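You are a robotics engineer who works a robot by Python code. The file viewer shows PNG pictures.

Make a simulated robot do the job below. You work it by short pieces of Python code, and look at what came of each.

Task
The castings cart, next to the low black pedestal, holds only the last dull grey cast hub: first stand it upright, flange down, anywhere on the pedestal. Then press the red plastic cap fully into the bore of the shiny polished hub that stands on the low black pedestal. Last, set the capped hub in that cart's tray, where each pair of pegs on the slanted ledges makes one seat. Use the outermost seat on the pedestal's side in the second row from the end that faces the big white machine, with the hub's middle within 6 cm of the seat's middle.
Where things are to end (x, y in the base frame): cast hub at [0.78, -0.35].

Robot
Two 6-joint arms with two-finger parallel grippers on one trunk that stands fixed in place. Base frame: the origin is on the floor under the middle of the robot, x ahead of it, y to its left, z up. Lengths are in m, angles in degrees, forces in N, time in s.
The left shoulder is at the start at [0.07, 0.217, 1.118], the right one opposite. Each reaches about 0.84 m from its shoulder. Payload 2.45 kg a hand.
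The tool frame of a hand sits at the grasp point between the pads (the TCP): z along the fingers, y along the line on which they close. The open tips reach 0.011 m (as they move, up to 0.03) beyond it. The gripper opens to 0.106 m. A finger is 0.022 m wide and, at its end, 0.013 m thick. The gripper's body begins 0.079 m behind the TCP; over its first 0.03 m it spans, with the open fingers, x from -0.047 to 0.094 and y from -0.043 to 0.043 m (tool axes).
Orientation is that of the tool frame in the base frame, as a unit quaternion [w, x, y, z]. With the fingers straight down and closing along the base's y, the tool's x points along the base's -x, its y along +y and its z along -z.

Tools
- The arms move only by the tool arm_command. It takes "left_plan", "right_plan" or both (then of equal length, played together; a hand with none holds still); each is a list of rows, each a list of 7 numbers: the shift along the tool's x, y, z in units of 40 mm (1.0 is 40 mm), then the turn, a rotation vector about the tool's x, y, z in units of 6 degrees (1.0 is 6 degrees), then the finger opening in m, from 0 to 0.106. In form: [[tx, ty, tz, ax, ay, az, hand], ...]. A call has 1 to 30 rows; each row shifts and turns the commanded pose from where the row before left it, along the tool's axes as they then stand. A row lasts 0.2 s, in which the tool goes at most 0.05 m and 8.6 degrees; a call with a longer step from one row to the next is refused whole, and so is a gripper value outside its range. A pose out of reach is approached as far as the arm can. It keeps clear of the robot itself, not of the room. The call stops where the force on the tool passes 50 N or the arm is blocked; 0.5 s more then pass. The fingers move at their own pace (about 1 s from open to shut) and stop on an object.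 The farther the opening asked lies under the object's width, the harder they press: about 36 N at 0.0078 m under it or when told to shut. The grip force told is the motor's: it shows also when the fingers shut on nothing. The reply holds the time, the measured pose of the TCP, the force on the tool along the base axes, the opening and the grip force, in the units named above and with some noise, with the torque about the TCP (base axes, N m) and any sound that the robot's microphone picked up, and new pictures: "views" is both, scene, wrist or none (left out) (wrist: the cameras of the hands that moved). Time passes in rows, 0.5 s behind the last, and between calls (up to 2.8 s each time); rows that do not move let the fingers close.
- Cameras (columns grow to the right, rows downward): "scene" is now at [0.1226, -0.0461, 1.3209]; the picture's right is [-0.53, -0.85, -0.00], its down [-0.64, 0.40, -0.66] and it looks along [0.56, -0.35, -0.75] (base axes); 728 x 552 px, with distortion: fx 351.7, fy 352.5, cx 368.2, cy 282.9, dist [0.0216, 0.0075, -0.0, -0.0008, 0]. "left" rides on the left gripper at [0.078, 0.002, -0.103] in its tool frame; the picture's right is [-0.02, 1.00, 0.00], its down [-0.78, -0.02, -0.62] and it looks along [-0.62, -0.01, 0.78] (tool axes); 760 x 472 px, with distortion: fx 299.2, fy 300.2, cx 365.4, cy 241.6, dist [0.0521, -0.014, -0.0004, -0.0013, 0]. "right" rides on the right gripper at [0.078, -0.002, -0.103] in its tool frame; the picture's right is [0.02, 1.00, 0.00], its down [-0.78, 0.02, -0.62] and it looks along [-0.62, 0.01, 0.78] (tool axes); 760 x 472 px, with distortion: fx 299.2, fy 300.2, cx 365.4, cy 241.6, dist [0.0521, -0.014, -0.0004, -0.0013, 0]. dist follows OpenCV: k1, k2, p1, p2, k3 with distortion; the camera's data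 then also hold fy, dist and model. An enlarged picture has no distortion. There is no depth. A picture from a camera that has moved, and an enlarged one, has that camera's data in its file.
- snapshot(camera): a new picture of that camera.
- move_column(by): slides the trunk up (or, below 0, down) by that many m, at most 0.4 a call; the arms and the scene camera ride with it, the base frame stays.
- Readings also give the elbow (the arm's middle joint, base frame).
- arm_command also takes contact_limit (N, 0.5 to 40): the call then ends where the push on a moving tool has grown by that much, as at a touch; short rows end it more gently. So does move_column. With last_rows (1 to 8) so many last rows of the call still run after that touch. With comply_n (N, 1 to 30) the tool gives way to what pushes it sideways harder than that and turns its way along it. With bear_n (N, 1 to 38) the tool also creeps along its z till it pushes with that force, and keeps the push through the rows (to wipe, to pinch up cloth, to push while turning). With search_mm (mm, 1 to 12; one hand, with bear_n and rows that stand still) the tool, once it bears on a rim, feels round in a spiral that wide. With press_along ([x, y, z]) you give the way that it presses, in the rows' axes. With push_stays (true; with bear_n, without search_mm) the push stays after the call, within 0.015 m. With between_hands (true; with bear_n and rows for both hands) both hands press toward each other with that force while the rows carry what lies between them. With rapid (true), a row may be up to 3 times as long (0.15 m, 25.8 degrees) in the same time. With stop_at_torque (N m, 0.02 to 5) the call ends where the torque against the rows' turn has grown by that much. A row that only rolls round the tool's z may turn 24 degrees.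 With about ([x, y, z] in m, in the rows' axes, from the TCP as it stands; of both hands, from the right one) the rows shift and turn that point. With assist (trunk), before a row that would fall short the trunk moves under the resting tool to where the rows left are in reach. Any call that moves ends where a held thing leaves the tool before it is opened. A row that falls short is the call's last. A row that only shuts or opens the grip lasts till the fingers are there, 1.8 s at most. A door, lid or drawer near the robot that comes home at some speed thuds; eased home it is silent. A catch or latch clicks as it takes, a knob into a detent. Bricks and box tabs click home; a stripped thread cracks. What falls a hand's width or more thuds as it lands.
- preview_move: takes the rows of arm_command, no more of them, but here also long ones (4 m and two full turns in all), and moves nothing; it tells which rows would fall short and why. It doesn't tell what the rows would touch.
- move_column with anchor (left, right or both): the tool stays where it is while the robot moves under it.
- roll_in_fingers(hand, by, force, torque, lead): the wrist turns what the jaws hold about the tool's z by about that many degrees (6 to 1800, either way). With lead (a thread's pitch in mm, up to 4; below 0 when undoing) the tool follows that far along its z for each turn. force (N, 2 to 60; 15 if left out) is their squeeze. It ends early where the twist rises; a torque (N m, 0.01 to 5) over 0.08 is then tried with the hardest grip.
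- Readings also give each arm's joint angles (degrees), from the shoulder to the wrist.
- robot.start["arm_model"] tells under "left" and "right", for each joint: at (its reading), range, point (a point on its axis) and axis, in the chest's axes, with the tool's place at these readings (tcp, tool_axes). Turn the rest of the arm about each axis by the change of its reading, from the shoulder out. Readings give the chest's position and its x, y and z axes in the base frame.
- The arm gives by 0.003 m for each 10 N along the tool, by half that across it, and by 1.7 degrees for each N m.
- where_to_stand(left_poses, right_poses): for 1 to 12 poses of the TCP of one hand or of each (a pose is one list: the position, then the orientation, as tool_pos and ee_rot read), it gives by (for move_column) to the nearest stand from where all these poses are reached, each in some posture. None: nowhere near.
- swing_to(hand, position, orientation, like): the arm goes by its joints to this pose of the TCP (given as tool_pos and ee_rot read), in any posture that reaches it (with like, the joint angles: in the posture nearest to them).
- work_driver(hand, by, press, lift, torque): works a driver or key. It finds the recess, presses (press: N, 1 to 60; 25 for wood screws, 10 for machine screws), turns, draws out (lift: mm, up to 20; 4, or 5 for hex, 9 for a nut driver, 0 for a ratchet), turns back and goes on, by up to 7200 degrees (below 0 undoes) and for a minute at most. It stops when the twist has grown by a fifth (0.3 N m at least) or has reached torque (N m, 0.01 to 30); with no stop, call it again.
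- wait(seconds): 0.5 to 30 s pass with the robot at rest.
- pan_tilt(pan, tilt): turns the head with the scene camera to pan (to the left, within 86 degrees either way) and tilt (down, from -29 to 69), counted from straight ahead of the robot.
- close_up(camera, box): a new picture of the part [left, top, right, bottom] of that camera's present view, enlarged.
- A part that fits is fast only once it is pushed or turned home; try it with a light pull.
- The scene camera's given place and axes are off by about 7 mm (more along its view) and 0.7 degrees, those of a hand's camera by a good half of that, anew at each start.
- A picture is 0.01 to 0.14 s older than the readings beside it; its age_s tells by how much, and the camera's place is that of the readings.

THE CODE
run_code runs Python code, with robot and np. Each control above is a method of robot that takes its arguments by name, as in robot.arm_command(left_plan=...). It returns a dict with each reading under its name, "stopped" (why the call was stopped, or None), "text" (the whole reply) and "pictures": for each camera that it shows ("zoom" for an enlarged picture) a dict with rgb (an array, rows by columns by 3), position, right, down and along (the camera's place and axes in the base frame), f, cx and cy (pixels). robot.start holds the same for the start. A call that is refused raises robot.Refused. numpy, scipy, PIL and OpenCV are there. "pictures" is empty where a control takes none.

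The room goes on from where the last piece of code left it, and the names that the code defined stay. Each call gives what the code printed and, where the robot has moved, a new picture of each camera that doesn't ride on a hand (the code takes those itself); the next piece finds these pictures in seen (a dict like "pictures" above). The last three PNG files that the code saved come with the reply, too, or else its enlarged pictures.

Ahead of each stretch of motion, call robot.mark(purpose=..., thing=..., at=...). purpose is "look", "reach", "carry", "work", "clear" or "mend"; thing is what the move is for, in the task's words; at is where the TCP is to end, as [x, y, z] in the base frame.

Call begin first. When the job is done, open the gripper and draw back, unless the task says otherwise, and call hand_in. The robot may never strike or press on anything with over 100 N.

Request:
begin()

```text
The code runs in /workdir/runs/start0.
time_s: 0.0
left_tool_pos: [0.3081, 0.3022, 1.1055]
left_ee_rot: [-0.002, 0.001, 1.0, -0.001]
left_force: [-0.3, 0.0, -0.6]
left_moment: [-0.01, 0.01, 0.01]
left_width: 0.1061
left_grasp_force: 0.0
left_joint angles: [25.4, 133.9, 0.0, 128.5, 139.3, -86.9, 26.6]
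left_elbow: [0.0069, 0.4323, 1.3179]
right_tool_pos: [0.2559, -0.7747, 1.1028]
right_ee_rot: [0.0, 0.0, 1.0, 0.0]
right_force: [-0.3, -0.7, -0.3]
right_moment: [-0.03, -0.02, 0.02]
right_width: 0.1061
right_grasp_force: 0.0
right_joint angles: [-17.0, 114.1, 0.0, 20.9, 115.3, -105.0, -62.1]
right_elbow: [0.135, -0.4879, 1.2263]
trunk travel left (down, up): [-0.59, 0.35]
chest position: [0.0019, -0.0018, 1.1178]
chest axes: [[1.0, -0.0002, -0.0014], [0.0002, 1.0, 0.0012], [0.0014, -0.0012, 1.0]]
head pan, tilt: [-32.2, 48.7]
at 0 s; pictures: scene
```

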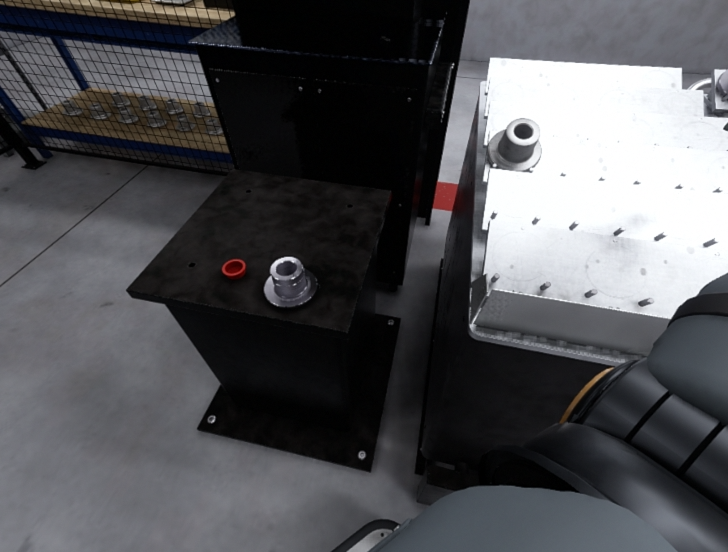

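```python
print(robot.start.keys())
print(robot.start['text'])
print(robot.start['arm_model'])
p=robot.start['pictures']['scene']
print({k:v for k,v in p.items() if k!='rgb'})
z1=robot.close_up(camera='scene',box=[200,220,340,330])
z2=robot.close_up(camera='scene',box=[450,90,600,200])
z3=robot.close_up(camera='scene',box=[440,40,728,380])
print(z1['text'])
```

```text
dict_keys(['stopped', 'text', 'time_s', 'left_tool_pos', 'left_ee_rot', 'left_force', 'left_moment', 'left_width', 'left_grasp_force', 'left_joint angles', 'left_elbow', 'right_tool_pos', 'right_ee_rot', 'right_force', 'right_moment', 'right_width', 'right_grasp_force', 'right_joint angles', 'right_elbow', 'trunk travel left (down, up)', 'chest position', 'chest axes', 'head pan, tilt', 'pictures', 'arm_model'])
time_s: 0.0
left_tool_pos: [0.3081, 0.3022, 1.1055]
left_ee_rot: [-0.002, 0.001, 1.0, -0.001]
left_force: [-0.3, 0.0, -0.6]
left_moment: [-0.01, 0.01, 0.01]
left_width: 0.1061
left_grasp_force: 0.0
left_joint angles: [25.4, 133.9, 0.0, 128.5, 139.3, -86.9, 26.6]
left_elbow: [0.0069, 0.4323, 1.3179]
right_tool_pos: [0.2559, -0.7747, 1.1028]
right_ee_rot: [0.0, 0.0, 1.0, 0.0]
right_force: [-0.3, -0.7, -0.3]
right_moment: [-0.03, -0.02, 0.02]
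right_width: 0.1061
right_grasp_force: 0.0
right_joint angles: [-17.0, 114.1, 0.0, 20.9, 115.3, -105.0, -62.1]
right_elbow: [0.135, -0.4879, 1.2263]
trunk travel left (down, up): [-0.59, 0.35]
chest position: [0.0019, -0.0018, 1.1178]
chest axes: [[1.0, -0.0002, -0.0014], [0.0002, 1.0, 0.0012], [0.0014, -0.0012, 1.0]]
head pan, tilt: [-32.2, 48.7]
{'left': {'at': [25.39, 133.9, 0.0, 128.49, 139.35, -86.85, 26.56], 'range': [[-66.0, 170.0], [-23.0, 147.0], [0.0, 0.0], [2.0, 144.0], [-164.0, 164.0], [-115.0, 55.0], [-172.0, 172.0]], 'point': [[0.0685, 0.149, 0.0004], [0.0685, 0.218, 0.0003], [0.0419, 0.2824, 0.0561], [0.0065, 0.4327, 0.199], [0.1082, 0.4031, 0.216], [0.3038, 0.3048, 0.2045], [0.3039, 0.3047, 0.1495]], 'axis': [[0.0, -1.0, 0.0012], [0.9028, 0.0005, 0.43], [0.0, 0.0, 0.0], [0.3099, 0.6926, -0.6514], [-0.8922, 0.4485, 0.0525], [-0.4491, -0.8935, 0.001], [-0.0017, 0.002, 1.0]], 'slides': [False, False, False, False, False, False, False], 'tcp': [0.3042, 0.3043, -0.0125], 'tool_axes': [[-1.0, 0.0022, -0.0017], [0.0022, 1.0, -0.002], [0.0017, -0.002, -1.0]]}, 'right': {'at': [-16.99, 114.1, 0.0, 20.9, 115.28, -105.01, -62.06], 'range': [[-66.0, 170.0], [-23.0, 147.0], [0.0, 0.0], [2.0, 144.0], [-164.0, 164.0], [-115.0, 55.0], [-172.0, 172.0]], 'point': [[0.0685, -0.1464, 0.0007], [0.0685, -0.2154, 0.0008], [0.0791, -0.2968, 0.0358], [0.1321, -0.4869, 0.1088], [0.1536, -0.5845, 0.148], [0.2527, -0.7714, 0.2055], [0.2529, -0.7715, 0.1505]], 'axis': [[0.0, -1.0, 0.0012], [-0.9568, 0.0003, 0.2909], [0.0, 0.0, 0.0], [0.2655, 0.4093, 0.8729], [0.4522, -0.8525, 0.2622], [-0.8833, -0.4688, -0.0008], [0.0023, -0.0026, -1.0]], 'slides': [False, False, False, False, False, False, False], 'tcp': [0.2532, -0.7719, -0.0115], 'tool_axes': [[-1.0, -0.0003, -0.0023], [-0.0003, 1.0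, -0.0026], [0.0023, -0.0026, -1.0]]}}
{'position': array([ 0.1226, -0.0461,  1.3209]), 'right': array([-5.329e-01, -8.462e-01, -3.000e-04]), 'down': array([-0.6366,  0.4011, -0.6587]), 'along': array([ 0.5575, -0.3508, -0.7524]), 'f': 351.7, 'cx': 368.2, 'cy': 282.9, 'fy': 352.5, 'dist': array([ 0.0216,  0.0075, -0.    , -0.0008,  0.    ]), 'model': 'radial', 'age_s': 0.05}
5.01 times; it has an f, cx and cy of its own
at 0 s; pictures: 002_zoom.png, 003_zoom.png, 004_zoom.png
```

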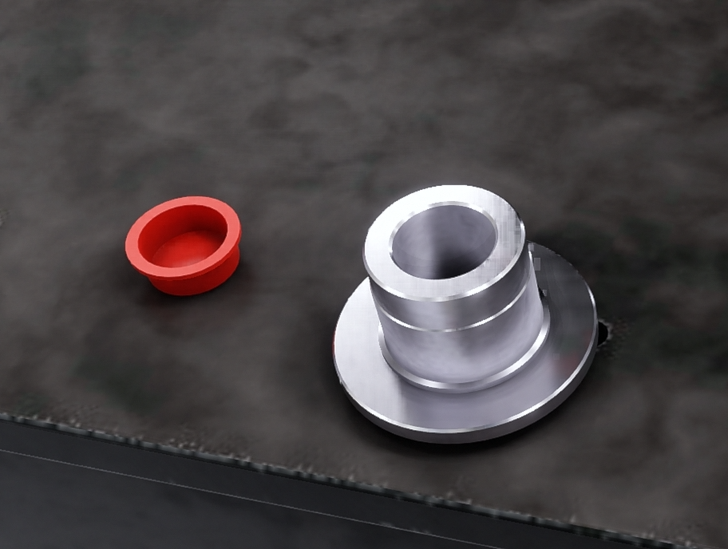

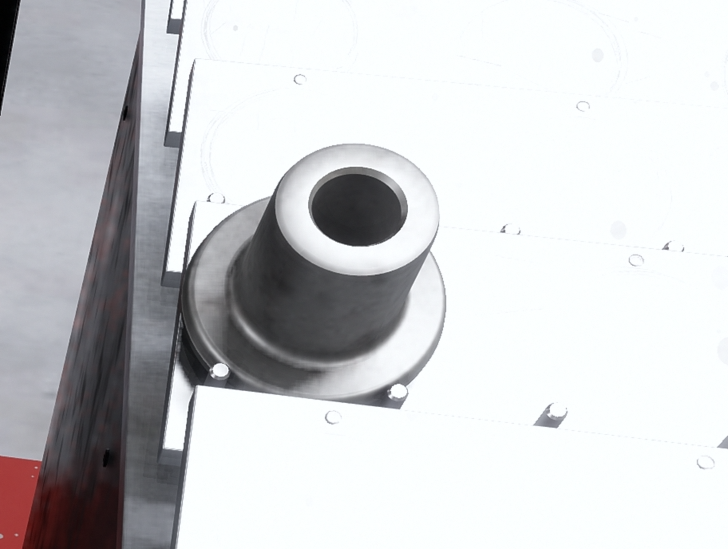

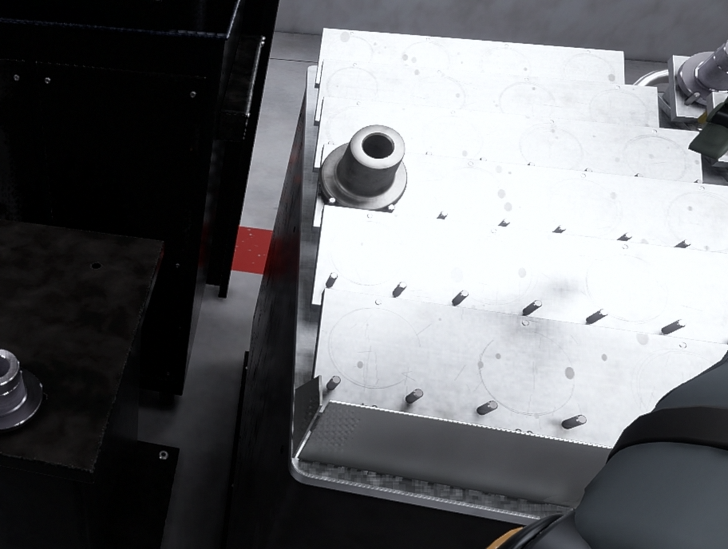

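```python
from PIL import Image
import cv2
def save(p,name):
    Image.fromarray(p['rgb']).save(name)
S0=robot.start['pictures']['scene']
r=robot.snapshot(camera='right'); R0=r['pictures']['right']; save(R0,'r0.png')
l=robot.snapshot(camera='left'); L0=l['pictures']['left']; save(L0,'l0.png')
print({k:v for k,v in R0.items() if k!='rgb'})
```

```text
{'position': array([ 0.1779, -0.7755,  1.2059]), 'right': array([-2.170e-02,  9.998e-01, -1.000e-04]), 'down': array([0.783 , 0.017 , 0.6219]), 'along': array([ 0.6217,  0.0134, -0.7832]), 'f': 299.2, 'cx': 365.4, 'cy': 241.6, 'fy': 300.2, 'dist': array([ 0.0521, -0.014 , -0.0004, -0.0013,  0.    ]), 'model': 'radial', 'age_s': 0.051}
at 0 s; pictures: r0.png, l0.png
```

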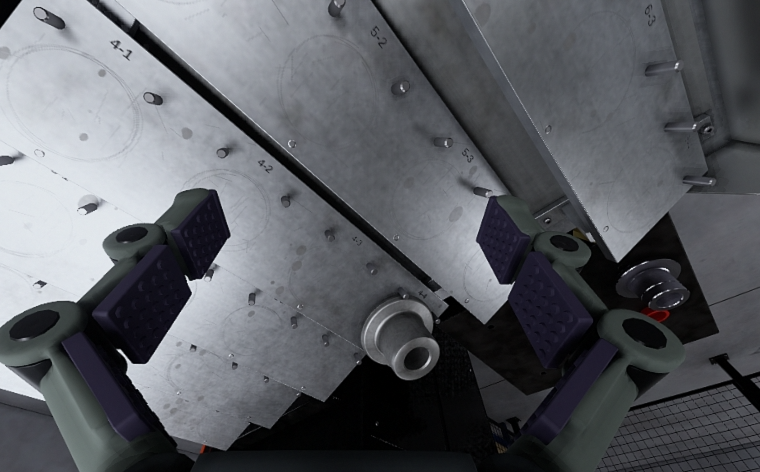

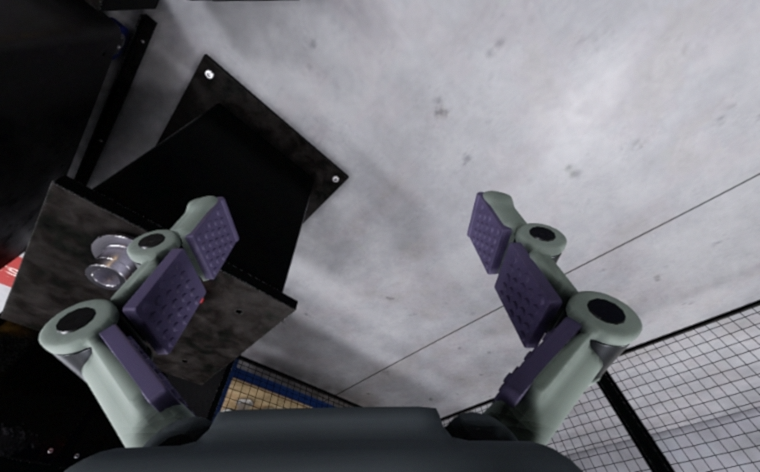

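```python
robot.mark(purpose='look',thing='big white machine and castings cart',at=[0.2559,-0.7747,1.1028])
r=robot.pan_tilt(pan=-65,tilt=18); S1=r['pictures']['scene']
print(r['text'])
```

```text
time_s: 1.4
left_tool_pos: [0.3079, 0.3024, 1.1057]
left_ee_rot: [-0.002, 0.001, 1.0, 0.0]
left_force: [0.0, -0.6, 0.1]
left_moment: [-0.01, 0.0, -0.01]
left_width: 0.1061
left_grasp_force: 0.2
left_joint angles: [25.4, 134.0, 0.0, 128.4, 139.4, -86.9, 26.5]
left_elbow: [0.0069, 0.4323, 1.3179]
right_tool_pos: [0.2566, -0.7747, 1.1031]
right_ee_rot: [-0.001, 0.0, 1.0, 0.0]
right_force: [0.1, -0.1, 0.5]
right_moment: [0.0, 0.0, 0.0]
right_width: 0.1061
right_grasp_force: 0.1
right_joint angles: [-18.5, 114.4, 0.0, 19.8, 116.5, -105.1, -62.6]
right_elbow: [0.1366, -0.4875, 1.2273]
trunk travel left (down, up): [-0.59, 0.35]
chest position: [0.002, -0.0018, 1.1178]
chest axes: [[1.0, 0.0, -0.0014], [0.0, 1.0, 0.0012], [0.0014, -0.0012, 1.0]]
head pan, tilt: [-65.1, 18.0]
at 1 s; pictures: scene
```

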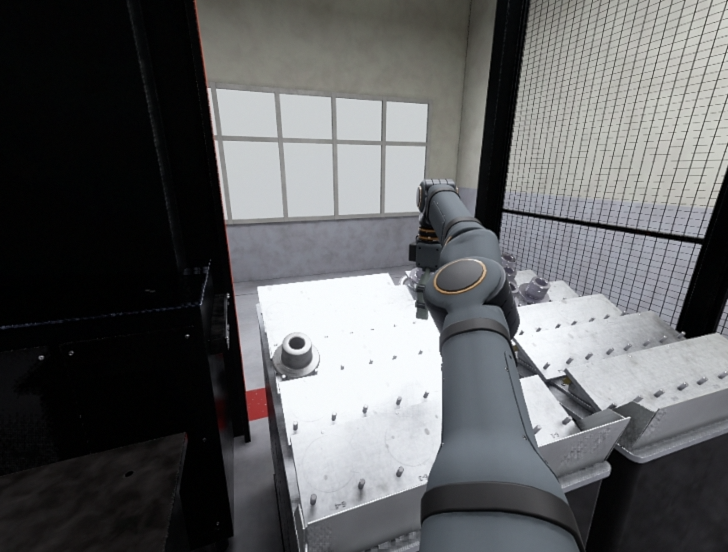

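```python
r=robot.pan_tilt(pan=84,tilt=15); S2=r['pictures']['scene']
print(r['head pan, tilt'])
```

```text
[83.9, 14.9]
at 4 s; pictures: scene
```

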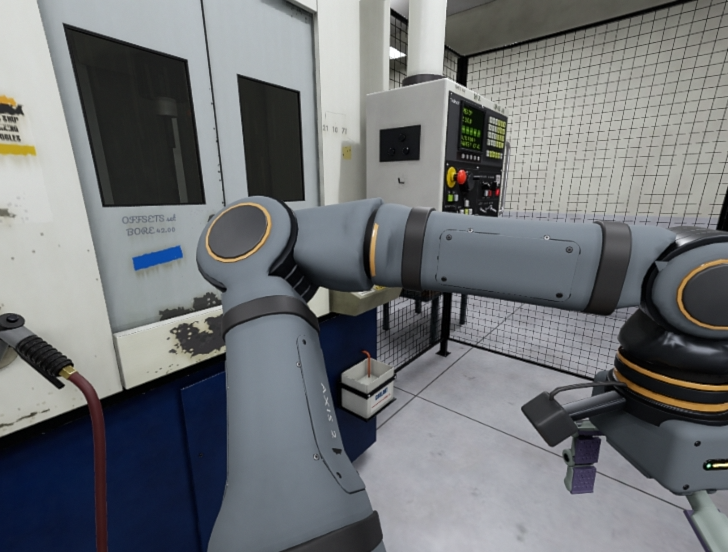

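```python
r=robot.pan_tilt(pan=-40,tilt=44); S3=r['pictures']['scene']
def zoom(cam,box):
    return robot.close_up(camera=cam,box=box)['pictures']['zoom']
ZR_hub=zoom('right',[340,280,470,390])
ZR_pol=zoom('right',[595,245,715,335])
ZR_pegs=zoom('right',[380,60,560,340])
for z in (ZR_hub,ZR_pol,ZR_pegs): print({k:v for k,v in z.items() if k!='rgb'}, z['rgb'].shape)
```

```text
{'position': array([ 0.1781, -0.7756,  1.2058]), 'right': array([-0.0217,  0.9998,  0.0011]), 'down': array([0.7836, 0.0162, 0.6211]), 'along': array([ 0.6209,  0.0143, -0.7838]), 'f': 1307.0, 'cx': 208.0, 'cy': -166.4, 'age_s': 0.045} (473, 760, 3)
{'position': array([ 0.1781, -0.7756,  1.2058]), 'right': array([-0.0217,  0.9998,  0.0011]), 'down': array([0.7836, 0.0162, 0.6211]), 'along': array([ 0.6209,  0.0143, -0.7838]), 'f': 1616.4, 'cx': -1134.3, 'cy': -18.2, 'age_s': 0.045} (473, 760, 3)
{'position': array([ 0.1781, -0.7756,  1.2058]), 'right': array([-0.0217,  0.9998,  0.0011]), 'down': array([0.7836, 0.0162, 0.6211]), 'along': array([ 0.6209,  0.0143, -0.7838]), 'f': 513.3, 'cx': 203.4, 'cy': 305.2, 'age_s': 0.045} (473, 760, 3)
at 7 s; pictures: scene, 012_zoom.png, 013_zoom.png, 014_zoom.png
```

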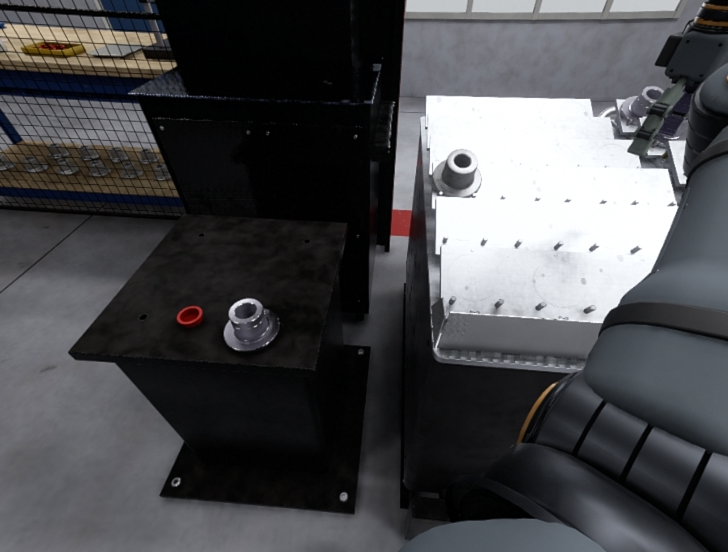

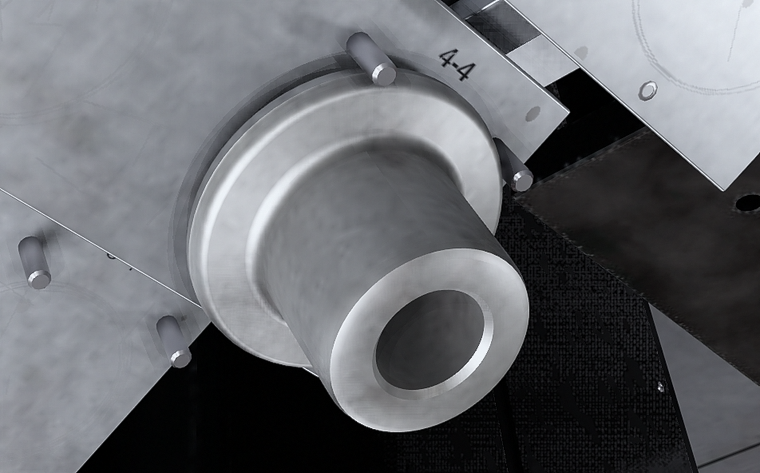

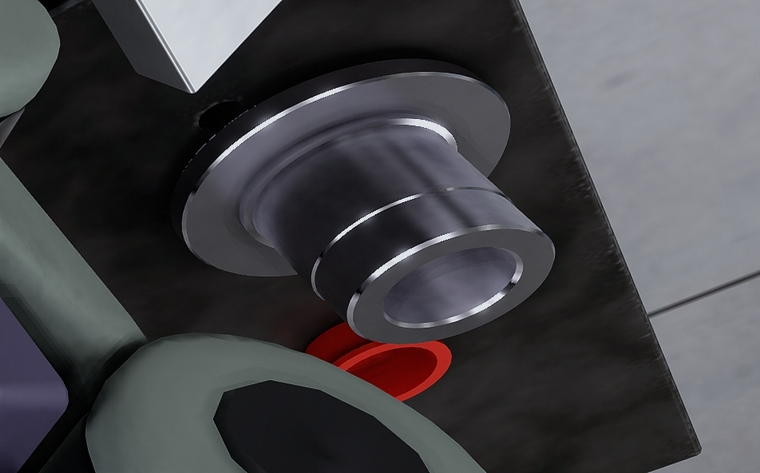

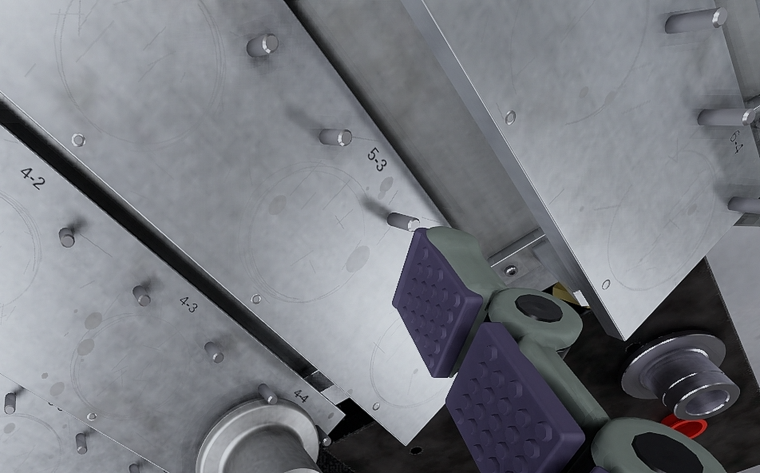

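```python
ZS_hub=zoom('scene',[400,130,520,220])
ZS_pol=zoom('scene',[170,275,290,365])
ZS_pegs=zoom('scene',[420,180,620,330])
for z in (ZS_hub,ZS_pol,ZS_pegs): print({k:v for k,v in z.items() if k!='rgb'}, z['rgb'].shape)
```

```text
{'position': array([ 0.1193, -0.058 ,  1.3278]), 'right': array([-0.6419, -0.7668,  0.    ]), 'down': array([-0.5341,  0.4472, -0.7175]), 'along': array([ 0.5501, -0.4606, -0.6966]), 'f': 2142.7, 'cx': -193.4, 'cy': 927.5, 'age_s': 0.045} (549, 728, 3)
{'position': array([ 0.1193, -0.058 ,  1.3278]), 'right': array([-0.6419, -0.7668,  0.    ]), 'down': array([-0.5341,  0.4472, -0.7175]), 'along': array([ 0.5501, -0.4606, -0.6966]), 'f': 2157.2, 'cx': 1205.5, 'cy': 48.0, 'age_s': 0.045} (549, 728, 3)
{'position': array([ 0.1193, -0.058 ,  1.3278]), 'right': array([-0.6419, -0.7668,  0.    ]), 'down': array([-0.5341,  0.4472, -0.7175]), 'along': array([ 0.5501, -0.4606, -0.6966]), 'f': 1292.4, 'cx': -188.7, 'cy': 376.4, 'age_s': 0.045} (549, 728, 3)
at 7 s; pictures: 016_zoom.png, 017_zoom.png, 018_zoom.png
```

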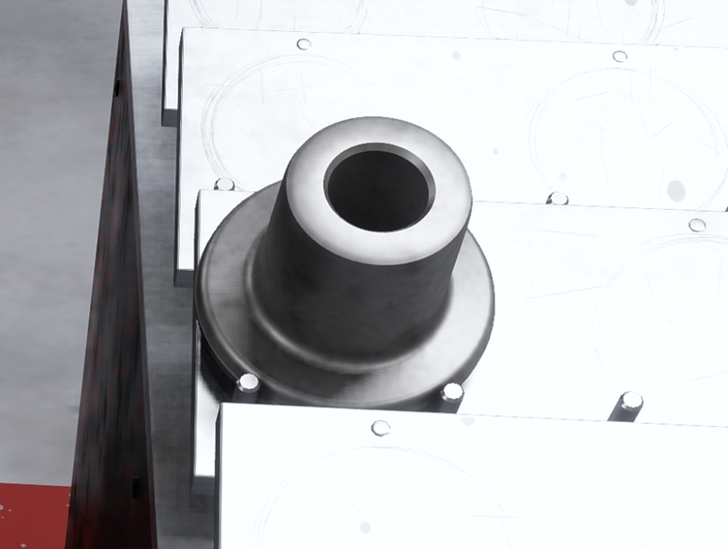

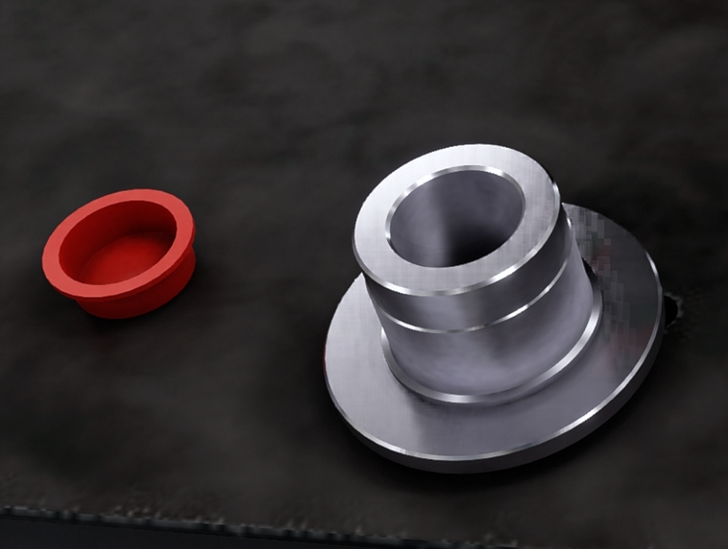

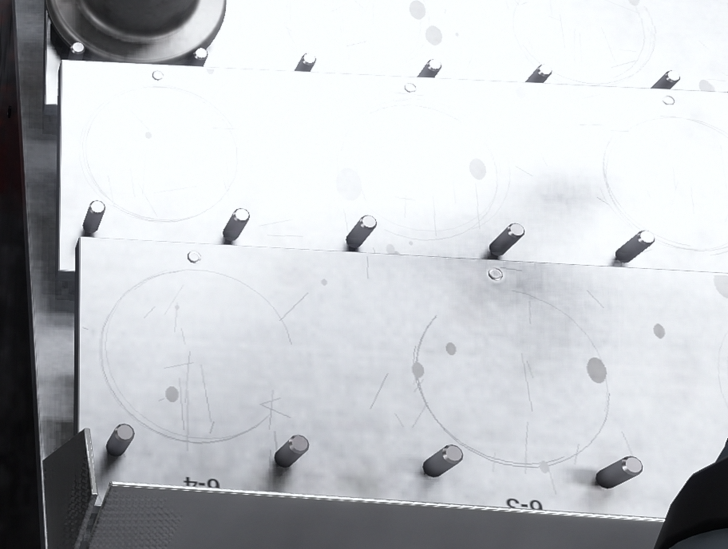

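```python
from scipy.spatial.transform import Rotation as Rot
from scipy.optimize import least_squares
np.set_printoptions(precision=4,suppress=True)
def camR(p):
    M=np.array([p['right'],p['down'],p['along']],float).T
    u,s,vt=np.linalg.svd(M); return u@vt
def Kd(p):
    K=np.array([[p['f'],0,p['cx']],[0,p.get('fy',p['f']),p['cy']],[0,0,1.]])
    d=np.array(p.get('dist',np.zeros(5)),float)
    return K,d
def ray(p,uv):
    K,d=Kd(p)
    x=cv2.undistortPoints(np.array([[uv]],float),K,d)[0,0]
    v=camR(p)@np.array([x[0],x[1],1.]); return np.array(p['position'],float),v/np.linalg.norm(v)
def proj(p,X):
    K,d=Kd(p); X=np.atleast_2d(X).astype(float)
    Xc=(X-np.array(p['position']))@camR(p)
    uv,_=cv2.projectPoints(Xc,np.zeros(3),np.zeros(3),K,d)
    return uv[:,0]
def tri(*obs):
    A=np.zeros((3,3));b=np.zeros(3);rs=[]
    for p,uv in obs:
        o,v=ray(p,uv);P=np.eye(3)-np.outer(v,v);A+=P;b+=P@o;rs.append((o,P))
    X=np.linalg.solve(A,b)
    return X,[round(float(np.linalg.norm(P@(X-o))),4) for o,P in rs]
def onplane(p,uv,z=None,n=None,p0=None):
    o,v=ray(p,uv)
    if z is not None: n=np.array([0,0,1.]);p0=np.array([0,0,z])
    return o+v*((p0-o)@n)/(v@n)
print('cast top',tri((ZS_hub,(379,189)),(ZR_hub,(432,342))))
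print('peg44 L',tri((ZS_hub,(248,382)),(ZR_hub,(522,182))))
print('peg44 R',tri((ZS_hub,(452,391)),(ZR_hub,(385,75))))
print('peg34 L',tri((ZS_hub,(225,184)),(ZR_hub,(181,359))))
print('pol top',tri((ZS_pol,(456,217)),(ZR_pol,(452,285))))
print('cap top',tri((ZS_pol,(118,243)),(ZR_pol,(391,375))))
print('peg43 L',tri((ZS_pegs,(309,59)),(ZR_pegs,(215,356))))
print('peg43 R',tri((ZS_pegs,(434,65)),(ZR_pegs,(140,298))))
print('peg42 L',tri((ZS_pegs,(544,70)),(ZR_pegs,(67,240))))
print('peg53 L',tri((ZS_pegs,(368,221)),(ZR_pegs,(413,224))))
print('peg53 R',tri((ZS_pegs,(516,230)),(ZR_pegs,(345,138))))
print('peg52 L',tri((ZS_pegs,(646,237)),(ZR_pegs,(270,43))))
print('peg64 R',tri((ZS_pegs,(299,444)),(ZR_pegs,(750,116))))
print('peg63 L',tri((ZS_pegs,(453,454)),(ZR_pegs,(720,17))))
print('screw 6-4',tri((ZS_pegs,(194,257)),(ZR_pegs,(606,285))))
print('screw 6-3',tri((ZS_pegs,(495,274)),(ZR_pegs,(510,117))))
print('screw 5-4',tri((ZS_pegs,(157,75)),(ZR_pegs,(376,406))))
print('screw 5-3',tri((ZS_pegs,(410,88)),(ZR_pegs,(256,299))))
print('screw 5-2',tri((ZS_pegs,(669,100)),(ZR_pegs,(79,140))))
print('corner 5',tri((ZS_hub,(222,403)),(ZR_hub,(724,190))))
print('corner 6',tri((ZS_pegs,(80,237)),(ZR_pegs,(623,340))))
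print('ped corner',tri((S3,(69,352)),(ZR_pol,(702,455))))
print('ped corner',tri((S3,(69,352)),(L0,(297,302))))
```

```text
cast top (array([ 0.5583, -0.696 ,  0.9799]), [0.0021, 0.0021])
peg44 L (array([ 0.5694, -0.6525,  0.9114]), [0.0009, 0.0009])
peg44 R (array([ 0.516 , -0.708 ,  0.9096]), [0.0001, 0.0001])
peg34 L (array([ 0.6918, -0.7753,  0.9103]), [0.0021, 0.0021])
pol top (array([ 0.6312, -0.1694,  0.8012]), [0.0002, 0.0002])
cap top (array([ 0.7466, -0.0836,  0.7506]), [0.001, 0.001])
peg43 L (array([ 0.4703, -0.7596,  0.9052]), [0.0012, 0.0012])
peg43 R (array([ 0.4166, -0.8179,  0.9017]), [0.0027, 0.0027])
peg42 L (array([ 0.3685, -0.8657,  0.9012]), [0.0037, 0.0037])
peg53 L (array([ 0.3463, -0.6338,  0.9099]), [0.0038, 0.0038])
peg53 R (array([ 0.2917, -0.689 ,  0.9084]), [0.0048, 0.0048])
peg52 L (array([ 0.2438, -0.7382,  0.9072]), [0.0065, 0.0065])
peg64 R (array([ 0.2718, -0.4653,  0.9149]), [0.0046, 0.0046])
peg63 L (array([ 0.225 , -0.5131,  0.9137]), [0.0057, 0.0057])
screw 6-4 (array([ 0.3711, -0.5089,  0.9369]), [0.0017, 0.0017])
screw 6-3 (array([ 0.2697, -0.6114,  0.9336]), [0.005, 0.005])
screw 5-4 (array([ 0.4932, -0.6304,  0.9343]), [0.0, 0.0])
screw 5-3 (array([ 0.3928, -0.7349,  0.93  ]), [0.0019, 0.0019])
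screw 5-2 (array([ 0.2899, -0.8421,  0.9262]), [0.0052, 0.0052])
corner 5 (array([ 0.5363, -0.596 ,  0.9385]), [0.0008, 0.0008])
corner 6 (array([ 0.4152, -0.4759,  0.9398]), [0.001, 0.001])
ped corner (array([0.824 , 0.1305, 0.7326]), [0.0027, 0.0027])
ped corner (array([0.7982, 0.1263, 0.7364]), [0.0112, 0.0112])
at 7 s; pictures: none, as the robot has not moved
```

```python
for uv in [(69,352),(315,368),(347,224),(186,215)]:
    print(onplane(S3,uv,z=0.733))
print(proj(S3,[0.78,-0.35,0.733]))
ZL_pol=zoom('left',[70,215,230,315])
ZS_ped=zoom('scene',[150,190,390,380])
ZR_ped=zoom('right',[430,200,740,410])
```

```text
[0.8194 0.13   0.733 ]
[ 0.4739 -0.2202  0.733 ]
[ 0.8184 -0.5623  0.733 ]
[ 1.1633 -0.2197  0.733 ]
[[290.8767 260.9553]]
at 7 s; pictures: 019_zoom.png, 020_zoom.png, 021_zoom.png
```

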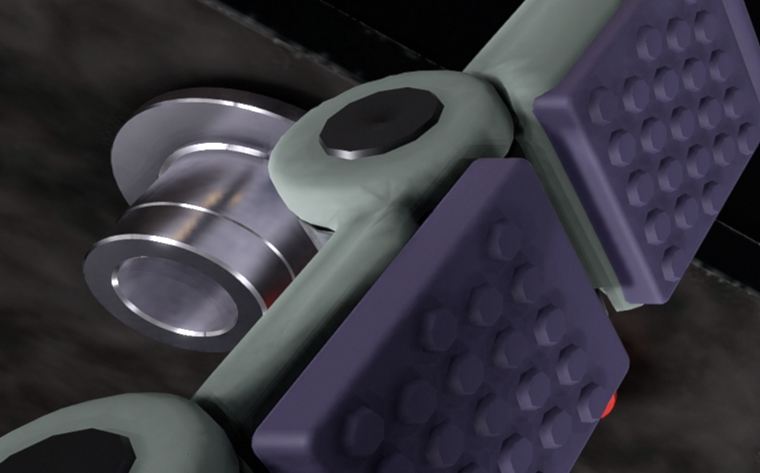

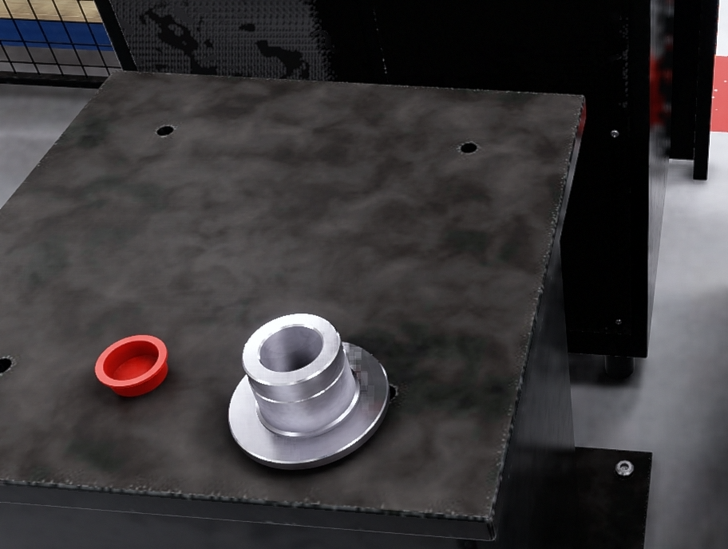

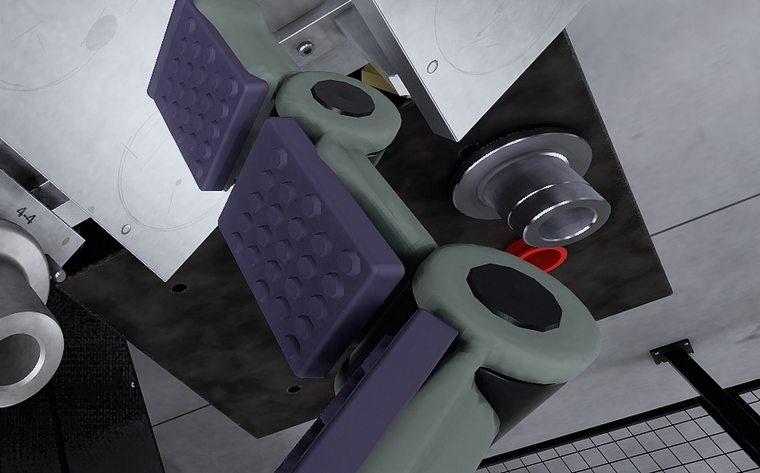

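```python
from scipy.ndimage import map_coordinates, gaussian_filter
def ell_from(pts):
    return cv2.fitEllipse(np.array(pts,np.float32))
def ell_pts(e,n=120):
    (cx,cy),(a,b),ang=e; t=np.linspace(0,2*np.pi,n,endpoint=False); c,s=np.cos(np.radians(ang)),np.sin(np.radians(ang))
    x=a/2*np.cos(t);y=b/2*np.sin(t)
    return np.c_[cx+c*x-s*y,cy+s*x+c*y]
def refine(p,curve,w=4,chan=None,pol=0,mask=None,thr=3,sig=0.8):
    im=p['rgb'].astype(float)
    g=im.mean(2) if chan is None else chan(im)
    g=gaussian_filter(g,sig)
    T=np.roll(curve,-1,0)-np.roll(curve,1,0);N=np.c_[T[:,1],-T[:,0]];N/=np.linalg.norm(N,axis=1)[:,None]
    c=curve.mean(0)
    if ((curve-c)*N).sum()<0:N=-N
    s=np.arange(-w,w+.01,0.25);out=[]
    for q,n in zip(curve,N):
        if mask is not None and not mask(q): continue
        P=q+s[:,None]*n
        if P.min()<1 or P[:,0].max()>g.shape[1]-2 or P[:,1].max()>g.shape[0]-2: continue
        v=map_coordinates(g,[P[:,1],P[:,0]],order=1); d=np.gradient(v,s)
        d=np.abs(d) if pol==0 else d*pol
        i=d.argmax()
        if d[i]>thr and 0<i<len(s)-1: out.append(P[i])
    return np.array(out)
def show(p,sets,name,scale=1):
    im=p['rgb'].copy()
    if scale!=1: im=cv2.resize(im,None,fx=scale,fy=scale,interpolation=cv2.INTER_CUBIC)
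    cols=[(0,255,0),(255,255,0),(0,200,255),(255,0,255),(255,128,0),(255,0,0)]
    for i,S in enumerate(sets):
        for q in np.atleast_2d(S):
            if np.all(np.abs(q)<5000): cv2.circle(im,(int(round((q[0]+.5)*scale-.5)),int(round((q[1]+.5)*scale-.5))),1,cols[i%6],-1)
    if name: Image.fromarray(im).save(name)
    return im
def E(p,pts,**k):
    c=ell_pts(ell_from(pts)); r=refine(p,c,**k)
    return r
red=lambda im: im[...,0]-0.5*(im[...,1]+im[...,2])
ed={}
ed['cast_to_S']=E(ZS_hub,[(380,116),(287,190),(380,265),(472,195),(310,140),(450,142),(445,247),(312,243)])
ed['cast_ti_S']=E(ZS_hub,[(380,143),(324,188),(380,232),(435,190),(340,157),(420,158),(420,220),(340,220)])
ed['cast_fl_S']=E(ZS_hub,[(196,290),(215,225),(275,183),(494,300),(480,245),(480,360),(215,355),(345,410)],mask=lambda q:(q[0]<270 or q[0]>473) and q[1]<365 and not(q[0]<205))
ed['cast_to_R']=E(ZR_hub,[(470,249),(528,310),(395,432),(331,375),(400,268),(480,398),(510,265),(345,412),(355,310)])
ed['cast_ti_R']=E(ZR_hub,[(455,289),(494,325),(415,400),(374,362),(400,308),(470,378),(385,390)])
ed['cast_fl_R']=E(ZR_hub,[(188,255),(230,150),(330,77),(420,74),(490,135),(501,200),(215,325),(290,365)],mask=lambda q:not(q[1]>225 and q[0]>300))
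ed['pol_ti_S']=E(ZS_pol,[(470,165),(530,205),(440,272),(384,232),(410,185),(505,248),(515,177),(398,260)])
ed['pol_to_S']=E(ZS_pol,[(480,144),(561,200),(440,296),(353,238),(390,172),(530,260),(540,163),(375,280)])
ed['pol_fl_S']=E(ZS_pol,[(324,362),(345,292),(600,213),(662,295),(620,395),(470,462),(360,430),(650,255)],mask=lambda q:not(360<q[0]<570 and q[1]<300))
ed['cap_o_S']=E(ZS_pol,[(140,189),(194,225),(100,298),(42,262),(75,209),(165,276),(180,199),(58,290)],chan=red,thr=1.5)
ed['cap_i_S']=E(ZS_pol,[(135,201),(177,229),(102,285),(59,258),(85,216),(152,269),(168,209),(70,279)],chan=red,thr=1.5)
ed['pol_to_R']=E(ZR_pol,[(500,225),(555,255),(410,344),(348,315),(400,254),(510,312),(540,232),(365,338)])
ed['pol_ti_R']=E(ZR_pol,[(485,247),(523,266),(425,328),(383,306),(420,265),(490,306),(395,323)])
ed['pol_fl_R']=E(ZR_pol,[(430,72),(510,125),(183,225),(270,276),(300,102),(210,168),(480,85),(495,170)],mask=lambda q:not(q[0]>295 and q[1]>175))
ed['cap_o_R']=E(ZR_pol,[(452,358),(435,342),(432,386),(405,401),(335,362),(360,347),(447,372)],chan=red,thr=1.5,mask=lambda q:(q[0]>410 and q[1]>342) or (q[0]<370 and q[1]<362))
ed['pol_ti_L']=E(ZL_pol,[(140,256),(111,277),(150,322),(210,336),(237,315),(200,272)])
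ed['pol_to_L']=E(ZL_pol,[(130,236),(83,268),(130,328),(210,351),(265,315),(220,260)],mask=lambda q:not(q[0]>225 and q[1]>300))
im1=show(ZS_hub,[ed[k] for k in ed if k.startswith('cast') and k.endswith('S')],None)
im2=show(ZS_pol,[ed[k] for k in ed if not k.startswith('cast') and k.endswith('S')],None)
Image.fromarray(np.hstack([im1,im2])).save('a.png')
im1=show(ZR_hub,[ed[k] for k in ed if k.startswith('cast') and k.endswith('R')],None)
im2=show(ZR_pol,[ed[k] for k in ed if not k.startswith('cast') and k.endswith('R')],None)
Image.fromarray(np.hstack([im1,im2])).save('b.png')
show(ZL_pol,[ed[k] for k in ed if k.endswith('L')],'c.png');
```

```text
at 7 s; pictures: a.png, b.png, c.png
```

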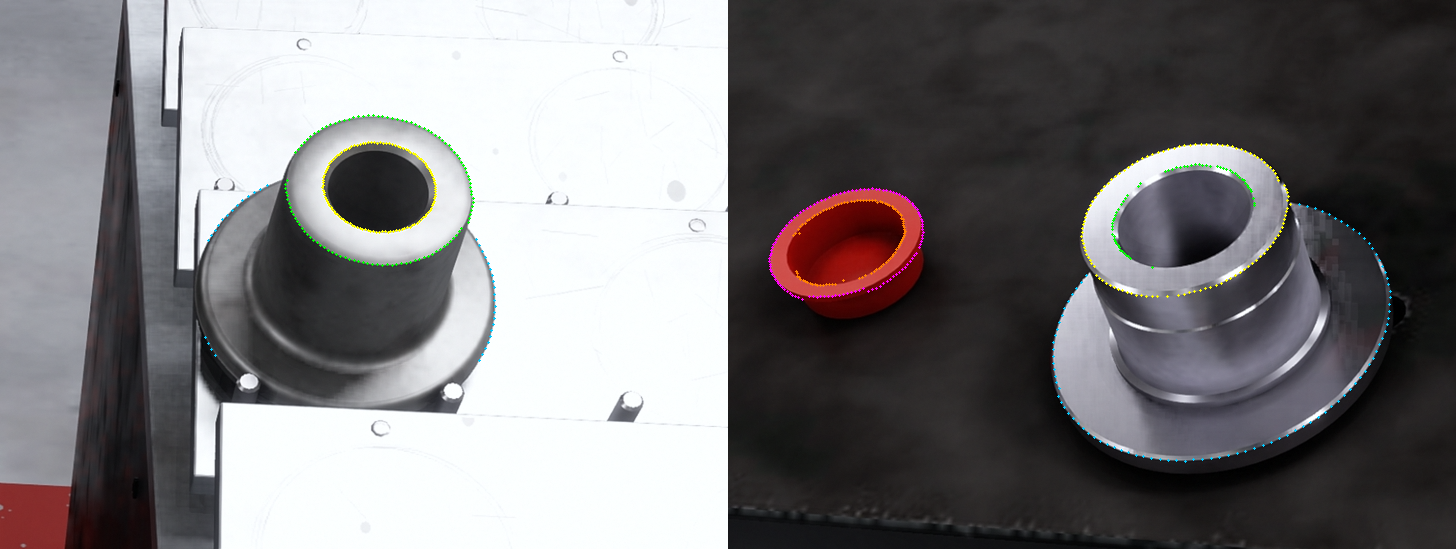

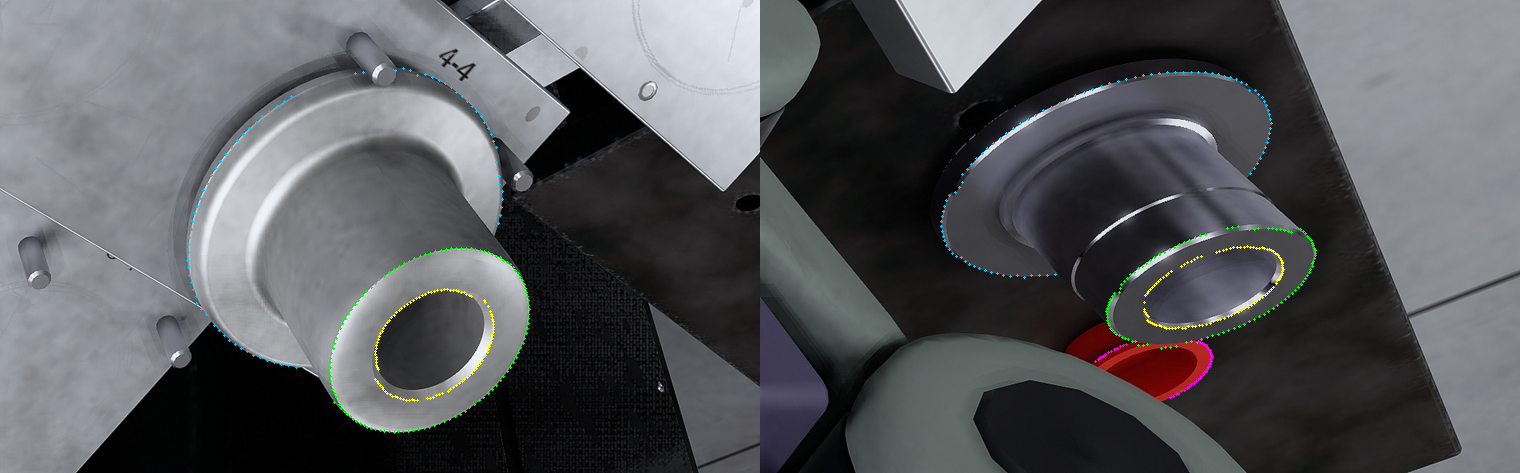

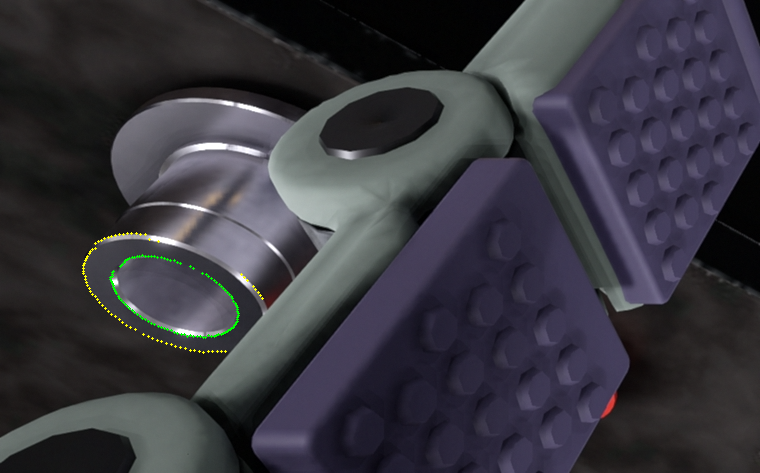

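```python
def corr(p,e):
    q=dict(p);Rm=camR(p);R2=Rm@Rot.from_rotvec(e[:3]).as_matrix()
    q['position']=np.array(p['position'])+Rm@e[3:6];q['right'],q['down'],q['along']=R2.T
    return q
def rays(p,UV):
    K,d=Kd(p);x=cv2.undistortPoints(np.array(UV,float).reshape(-1,1,2),K,d)[:,0]
    v=np.c_[x,np.ones(len(x))]@camR(p).T
    return np.array(p['position']),v/np.linalg.norm(v,axis=1)[:,None]
def circ_res(p,UV,c,n,r):
    o,V=rays(p,UV);t=((c-o)@n)/(V@n);X=o+V*t[:,None];D=X-c;rr=np.linalg.norm(D,axis=1);U=D/rr[:,None]
    Tn=np.cross(n,U);M=np.cross(Tn,V);M/=np.linalg.norm(M,axis=1)[:,None]
    return (rr-r)*np.abs((U*M).sum(1))/t   # radians
def circle(c,n,r,N=120):
    n=np.array(n,float);a=np.cross(n,[1,0,0.]);a/=np.linalg.norm(a);b=np.cross(n,a);t=np.linspace(0,2*np.pi,N,endpoint=False)
    return np.array(c)+r*(np.cos(t)[:,None]*a+np.sin(t)[:,None]*b)
class Fit:
    def __init__(s,init): s.set(init)
    def set(s,init):
        s.P={k:np.atleast_1d(np.array(v,float)) for k,v in init.items()}
    def solve(s,fun,**kw):
        ks=list(s.P);sz=[len(s.P[k]) for k in ks];ix=np.cumsum([0]+sz)
        un=lambda x:{k:(x[ix[i]:ix[i+1]] if sz[i]>1 else x[ix[i]]) for i,k in enumerate(ks)}
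        r=least_squares(lambda x:fun(un(x)),np.concatenate([s.P[k] for k in ks]),loss='soft_l1',x_scale=0.01,**kw)
        J=r.jac;sd=np.sqrt(np.diag(np.linalg.pinv(J.T@J)))
        s.val=un(r.x);s.sd=un(sd);s.set(s.val);s.r=r
        return s.val
    def pr(s):
        for k in s.val: print(k,np.round(s.val[k],4),'+-',np.round(s.sd[k],4))
        print('cost',s.r.cost,len(s.r.fun))
Zup=np.array([0,0,1.])
def cartax(P):
    f=np.array([np.cos(P['psi']),np.sin(P['psi']),0]);rt=np.array([f[1],-f[0],0])
    n=np.cos(P['sl'])*Zup-np.sin(P['sl'])*f;up=np.cos(P['sl'])*f+np.sin(P['sl'])*Zup
    return f,rt,n,up
def peg(P,row,seat,side):
    f,rt,n,up=cartax(P)
    return P['peg0']+(4-row)*P['rowp']*f+((4-seat)*P['seatp']+side*P['pegs']/2)*rt
def screw(P,row,seat):
    f,rt,n,up=cartax(P)
    return P['peg0']+(4-row)*P['rowp']*f+((4-seat)*P['seatp'])*rt+P['scr'][0]*up+P['scr'][1]*n
pobs=[('S',ZS_hub,(248,382),lambda P:peg(P,4,4,-1)),('R',ZR_hub,(522,182),lambda P:peg(P,4,4,-1)),
('S',ZS_hub,(452,391),lambda P:peg(P,4,4,1)),('R',ZR_hub,(385,75),lambda P:peg(P,4,4,1)),
('S',ZS_hub,(225,184),lambda P:peg(P,3,4,-1)),('R',ZR_hub,(181,359),lambda P:peg(P,3,4,-1)),('R',ZR_hub,(39,280),lambda P:peg(P,3,4,1)),
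('S',ZS_hub,(631,399),lambda P:peg(P,4,3,-1)),('S',ZS_hub,(558,198),lambda P:peg(P,3,3,-1)),
('S',ZS_pegs,(309,59),lambda P:peg(P,4,3,-1)),('R',ZR_pegs,(215,356),lambda P:peg(P,4,3,-1)),
('S',ZS_pegs,(434,65),lambda P:peg(P,4,3,1)),('R',ZR_pegs,(142,299),lambda P:peg(P,4,3,1)),
('S',ZS_pegs,(544,70),lambda P:peg(P,4,2,-1)),('R',ZR_pegs,(67,240),lambda P:peg(P,4,2,-1)),
('S',ZS_pegs,(97,206),lambda P:peg(P,5,4,-1)),('S',ZS_pegs,(241,214),lambda P:peg(P,5,4,1)),
('S',ZS_pegs,(368,221),lambda P:peg(P,5,3,-1)),('R',ZR_pegs,(413,224),lambda P:peg(P,5,3,-1)),
('S',ZS_pegs,(516,230),lambda P:peg(P,5,3,1)),('R',ZR_pegs,(345,138),lambda P:peg(P,5,3,1)),
('S',ZS_pegs,(646,237),lambda P:peg(P,5,2,-1)),('R',ZR_pegs,(270,43),lambda P:peg(P,5,2,-1)),
('S',ZS_pegs,(123,432),lambda P:peg(P,6,4,-1)),('S',ZS_pegs,(299,444),lambda P:peg(P,6,4,1)),('R',ZR_pegs,(750,116),lambda P:peg(P,6,4,1)),
('S',ZS_pegs,(453,454),lambda P:peg(P,6,3,-1)),('R',ZR_pegs,(720,17),lambda P:peg(P,6,3,-1)),('S',ZS_pegs,(632,465),lambda P:peg(P,6,3,1)),
('S',ZS_pegs,(194,257),lambda P:screw(P,6,4)),('R',ZR_pegs,(606,285),lambda P:screw(P,6,4)),
('S',ZS_pegs,(495,274),lambda P:screw(P,6,3)),('R',ZR_pegs,(510,117),lambda P:screw(P,6,3)),
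('S',ZS_hub,(380,428),lambda P:screw(P,5,4)),('R',ZR_hub,(648,90),lambda P:screw(P,5,4)),
('S',ZS_pegs,(410,88),lambda P:screw(P,5,3)),('R',ZR_pegs,(256,299),lambda P:screw(P,5,3)),
('S',ZS_pegs,(669,100),lambda P:screw(P,5,2)),('R',ZR_pegs,(79,140),lambda P:screw(P,5,2)),
('S',ZS_hub,(697,225),lambda P:screw(P,4,3)),('R',ZR_pegs,(92,416),lambda P:screw(P,4,3)),
('S',ZS_hub,(304,44),lambda P:screw(P,3,4)),('S',ZS_hub,(620,56),lambda P:screw(P,3,3)),
('S',ZS_ped,(468,148),lambda P:np.r_[P['h1'],P['zp']]),('R',ZR_ped,(179,288),lambda P:np.r_[P['h1'],P['zp']]),
('S',ZS_ped,(165,131),lambda P:np.r_[P['h2'],P['zp']]),('R',ZR_ped,(294,389),lambda P:np.r_[P['h2'],P['zp']]),
('S',S3,(143,317),lambda P:np.r_[P['h3'],P['zp']]),('L',L0,(238,312),lambda P:np.r_[P['h3'],P['zp']]),('L',L0,(184,361),lambda P:np.r_[P['h2'],P['zp']]),
]
cobs=[('S',ZS_hub,'cast_to_S'),('S',ZS_hub,'cast_ti_S'),('S',ZS_hub,'cast_fl_S'),('R',ZR_hub,'cast_to_R'),('R',ZR_hub,'cast_ti_R'),('R',ZR_hub,'cast_fl_R'),
('S',ZS_pol,'pol_ti_S'),('S',ZS_pol,'pol_to_S'),('S',ZS_pol,'pol_fl_S'),('S',ZS_pol,'cap_o_S'),('S',ZS_pol,'cap_i_S'),('R',ZR_pol,'pol_to_R'),('R',ZR_pol,'pol_ti_R'),('R',ZR_pol,'pol_fl_R'),('R',ZR_pol,'cap_o_R'),('L',ZL_pol,'pol_ti_L'),('L',ZL_pol,'pol_to_L')]
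def circ_of(P,key):
    f,rt,n,up=cartax(P);o,w=key.split('_')[:2]
    if o=='cast':
        return (P['cast']-(P['cast_h']*n if w=='fl' else (0.001*n if w=='to' else 0)),n,P['cast_r'+w])
    if o=='pol':
        return (P['pol']-(P['pol_h']*Zup if w=='fl' else (0.0007*Zup if w=='to' else 0)),Zup,P['pol_r'+w])
    if o=='cap': return (P['cap'],Zup,P['cap_r'+w])
def resid(P):
    out=[P['S']/np.r_[[np.radians(.45)]*3,.004,.004,.006],P['R']/np.r_[[np.radians(.27)]*3,.0025,.0025,.0035],P['L']/np.r_[[np.radians(.27)]*3,.0025,.0025,.0035]]
    cache={}
    def C(c,p):
        if id(p) not in cache: cache[id(p)]=corr(p,P[c])
        return cache[id(p)]
    for c,p,uv,fn in pobs:
        out.append((proj(C(c,p),fn(P))[0]-uv)/np.hypot(1.0,p['f']*0.0007))
    for c,p,k in cobs:
        cc,n,r=circ_of(P,k);out.append(circ_res(C(c,p),ed[k],cc,n,r)/0.0007/np.sqrt(max(1,len(ed[k])/8)))
    return np.concatenate(out)
F=Fit(dict(S=np.zeros(6),R=np.zeros(6),L=np.zeros(6),psi=-np.pi/4,sl=0.3,peg0=[.543,-.68,.91],rowp=.173,seatp=.146,pegs=.077,scr=[.11,-.03],h1=[.82,-.45],h2=[1.05,-.22],h3=[.82,0.01],zp=.733,
 cast=[.558,-.696,.98],cast_h=.06,cast_rto=.035,cast_rti=.02,cast_rfl=.06,pol=[.631,-.169,.801],pol_h=.06,pol_rto=.033,pol_rti=.022,pol_rfl=.06,cap=[.747,-.084,.75],cap_ro=.026,cap_ri=.02))
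P=F.solve(resid);F.pr();print(np.degrees([P['psi'],P['sl']]),np.degrees(P['S'][:3]),np.degrees(P['R'][:3]))
```

```text
S [-0.0032  0.0098  0.0013  0.0086 -0.0046 -0.0042] +- [0.0013 0.0029 0.0026 0.0034 0.0026 0.0046]
R [ 0.0062 -0.0031  0.      0.0007 -0.0002  0.0061] +- [0.0013 0.0028 0.0029 0.0026 0.0022 0.0046]
L [ 0.0002  0.0013 -0.0003  0.0006 -0.0001 -0.0004] +- [0.0035 0.0042 0.0038 0.0026 0.0022 0.0033]
psi -0.79 +- 0.0037
sl 0.4416 +- 0.0033
peg0 [ 0.5259 -0.6859  0.919 ] +- [0.0034 0.0028 0.0037]
rowp 0.1651 +- 0.0009
seatp 0.1414 +- 0.0008
pegs 0.0756 +- 0.0005
scr [ 0.0986 -0.0216] +- [0.0006 0.0005]
h1 [ 0.8195 -0.445 ] +- [0.0046 0.0032]
h2 [ 1.0326 -0.2333] +- [0.0059 0.0037]
h3 [ 0.8206 -0.0196] +- [0.0057 0.0038]
zp 0.7292 +- 0.0043
cast [ 0.5408 -0.7007  0.9874] +- [0.0035 0.0028 0.0036]
cast_h 0.0617 +- 0.0005
cast_rto 0.033 +- 0.0002
cast_rti 0.0198 +- 0.0002
cast_rfl 0.0578 +- 0.0003
pol [ 0.6258 -0.1825  0.8007] +- [0.0038 0.003  0.0039]
pol_h 0.0562 +- 0.0004
pol_rto 0.0328 +- 0.0002
pol_rti 0.0223 +- 0.0002
pol_rfl 0.0566 +- 0.0003
cap [ 0.7432 -0.0972  0.7465] +- [0.0044 0.0033 0.0041]
cap_ro 0.0259 +- 0.0003
cap_ri 0.0196 +- 0.0003
cost 50.18664821392202 1728
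[-45.2635  25.3023] [-0.1811  0.5587  0.0722] [ 0.3558 -0.1777  0.0019]
at 7 s; pictures: none, as the robot has not moved
```

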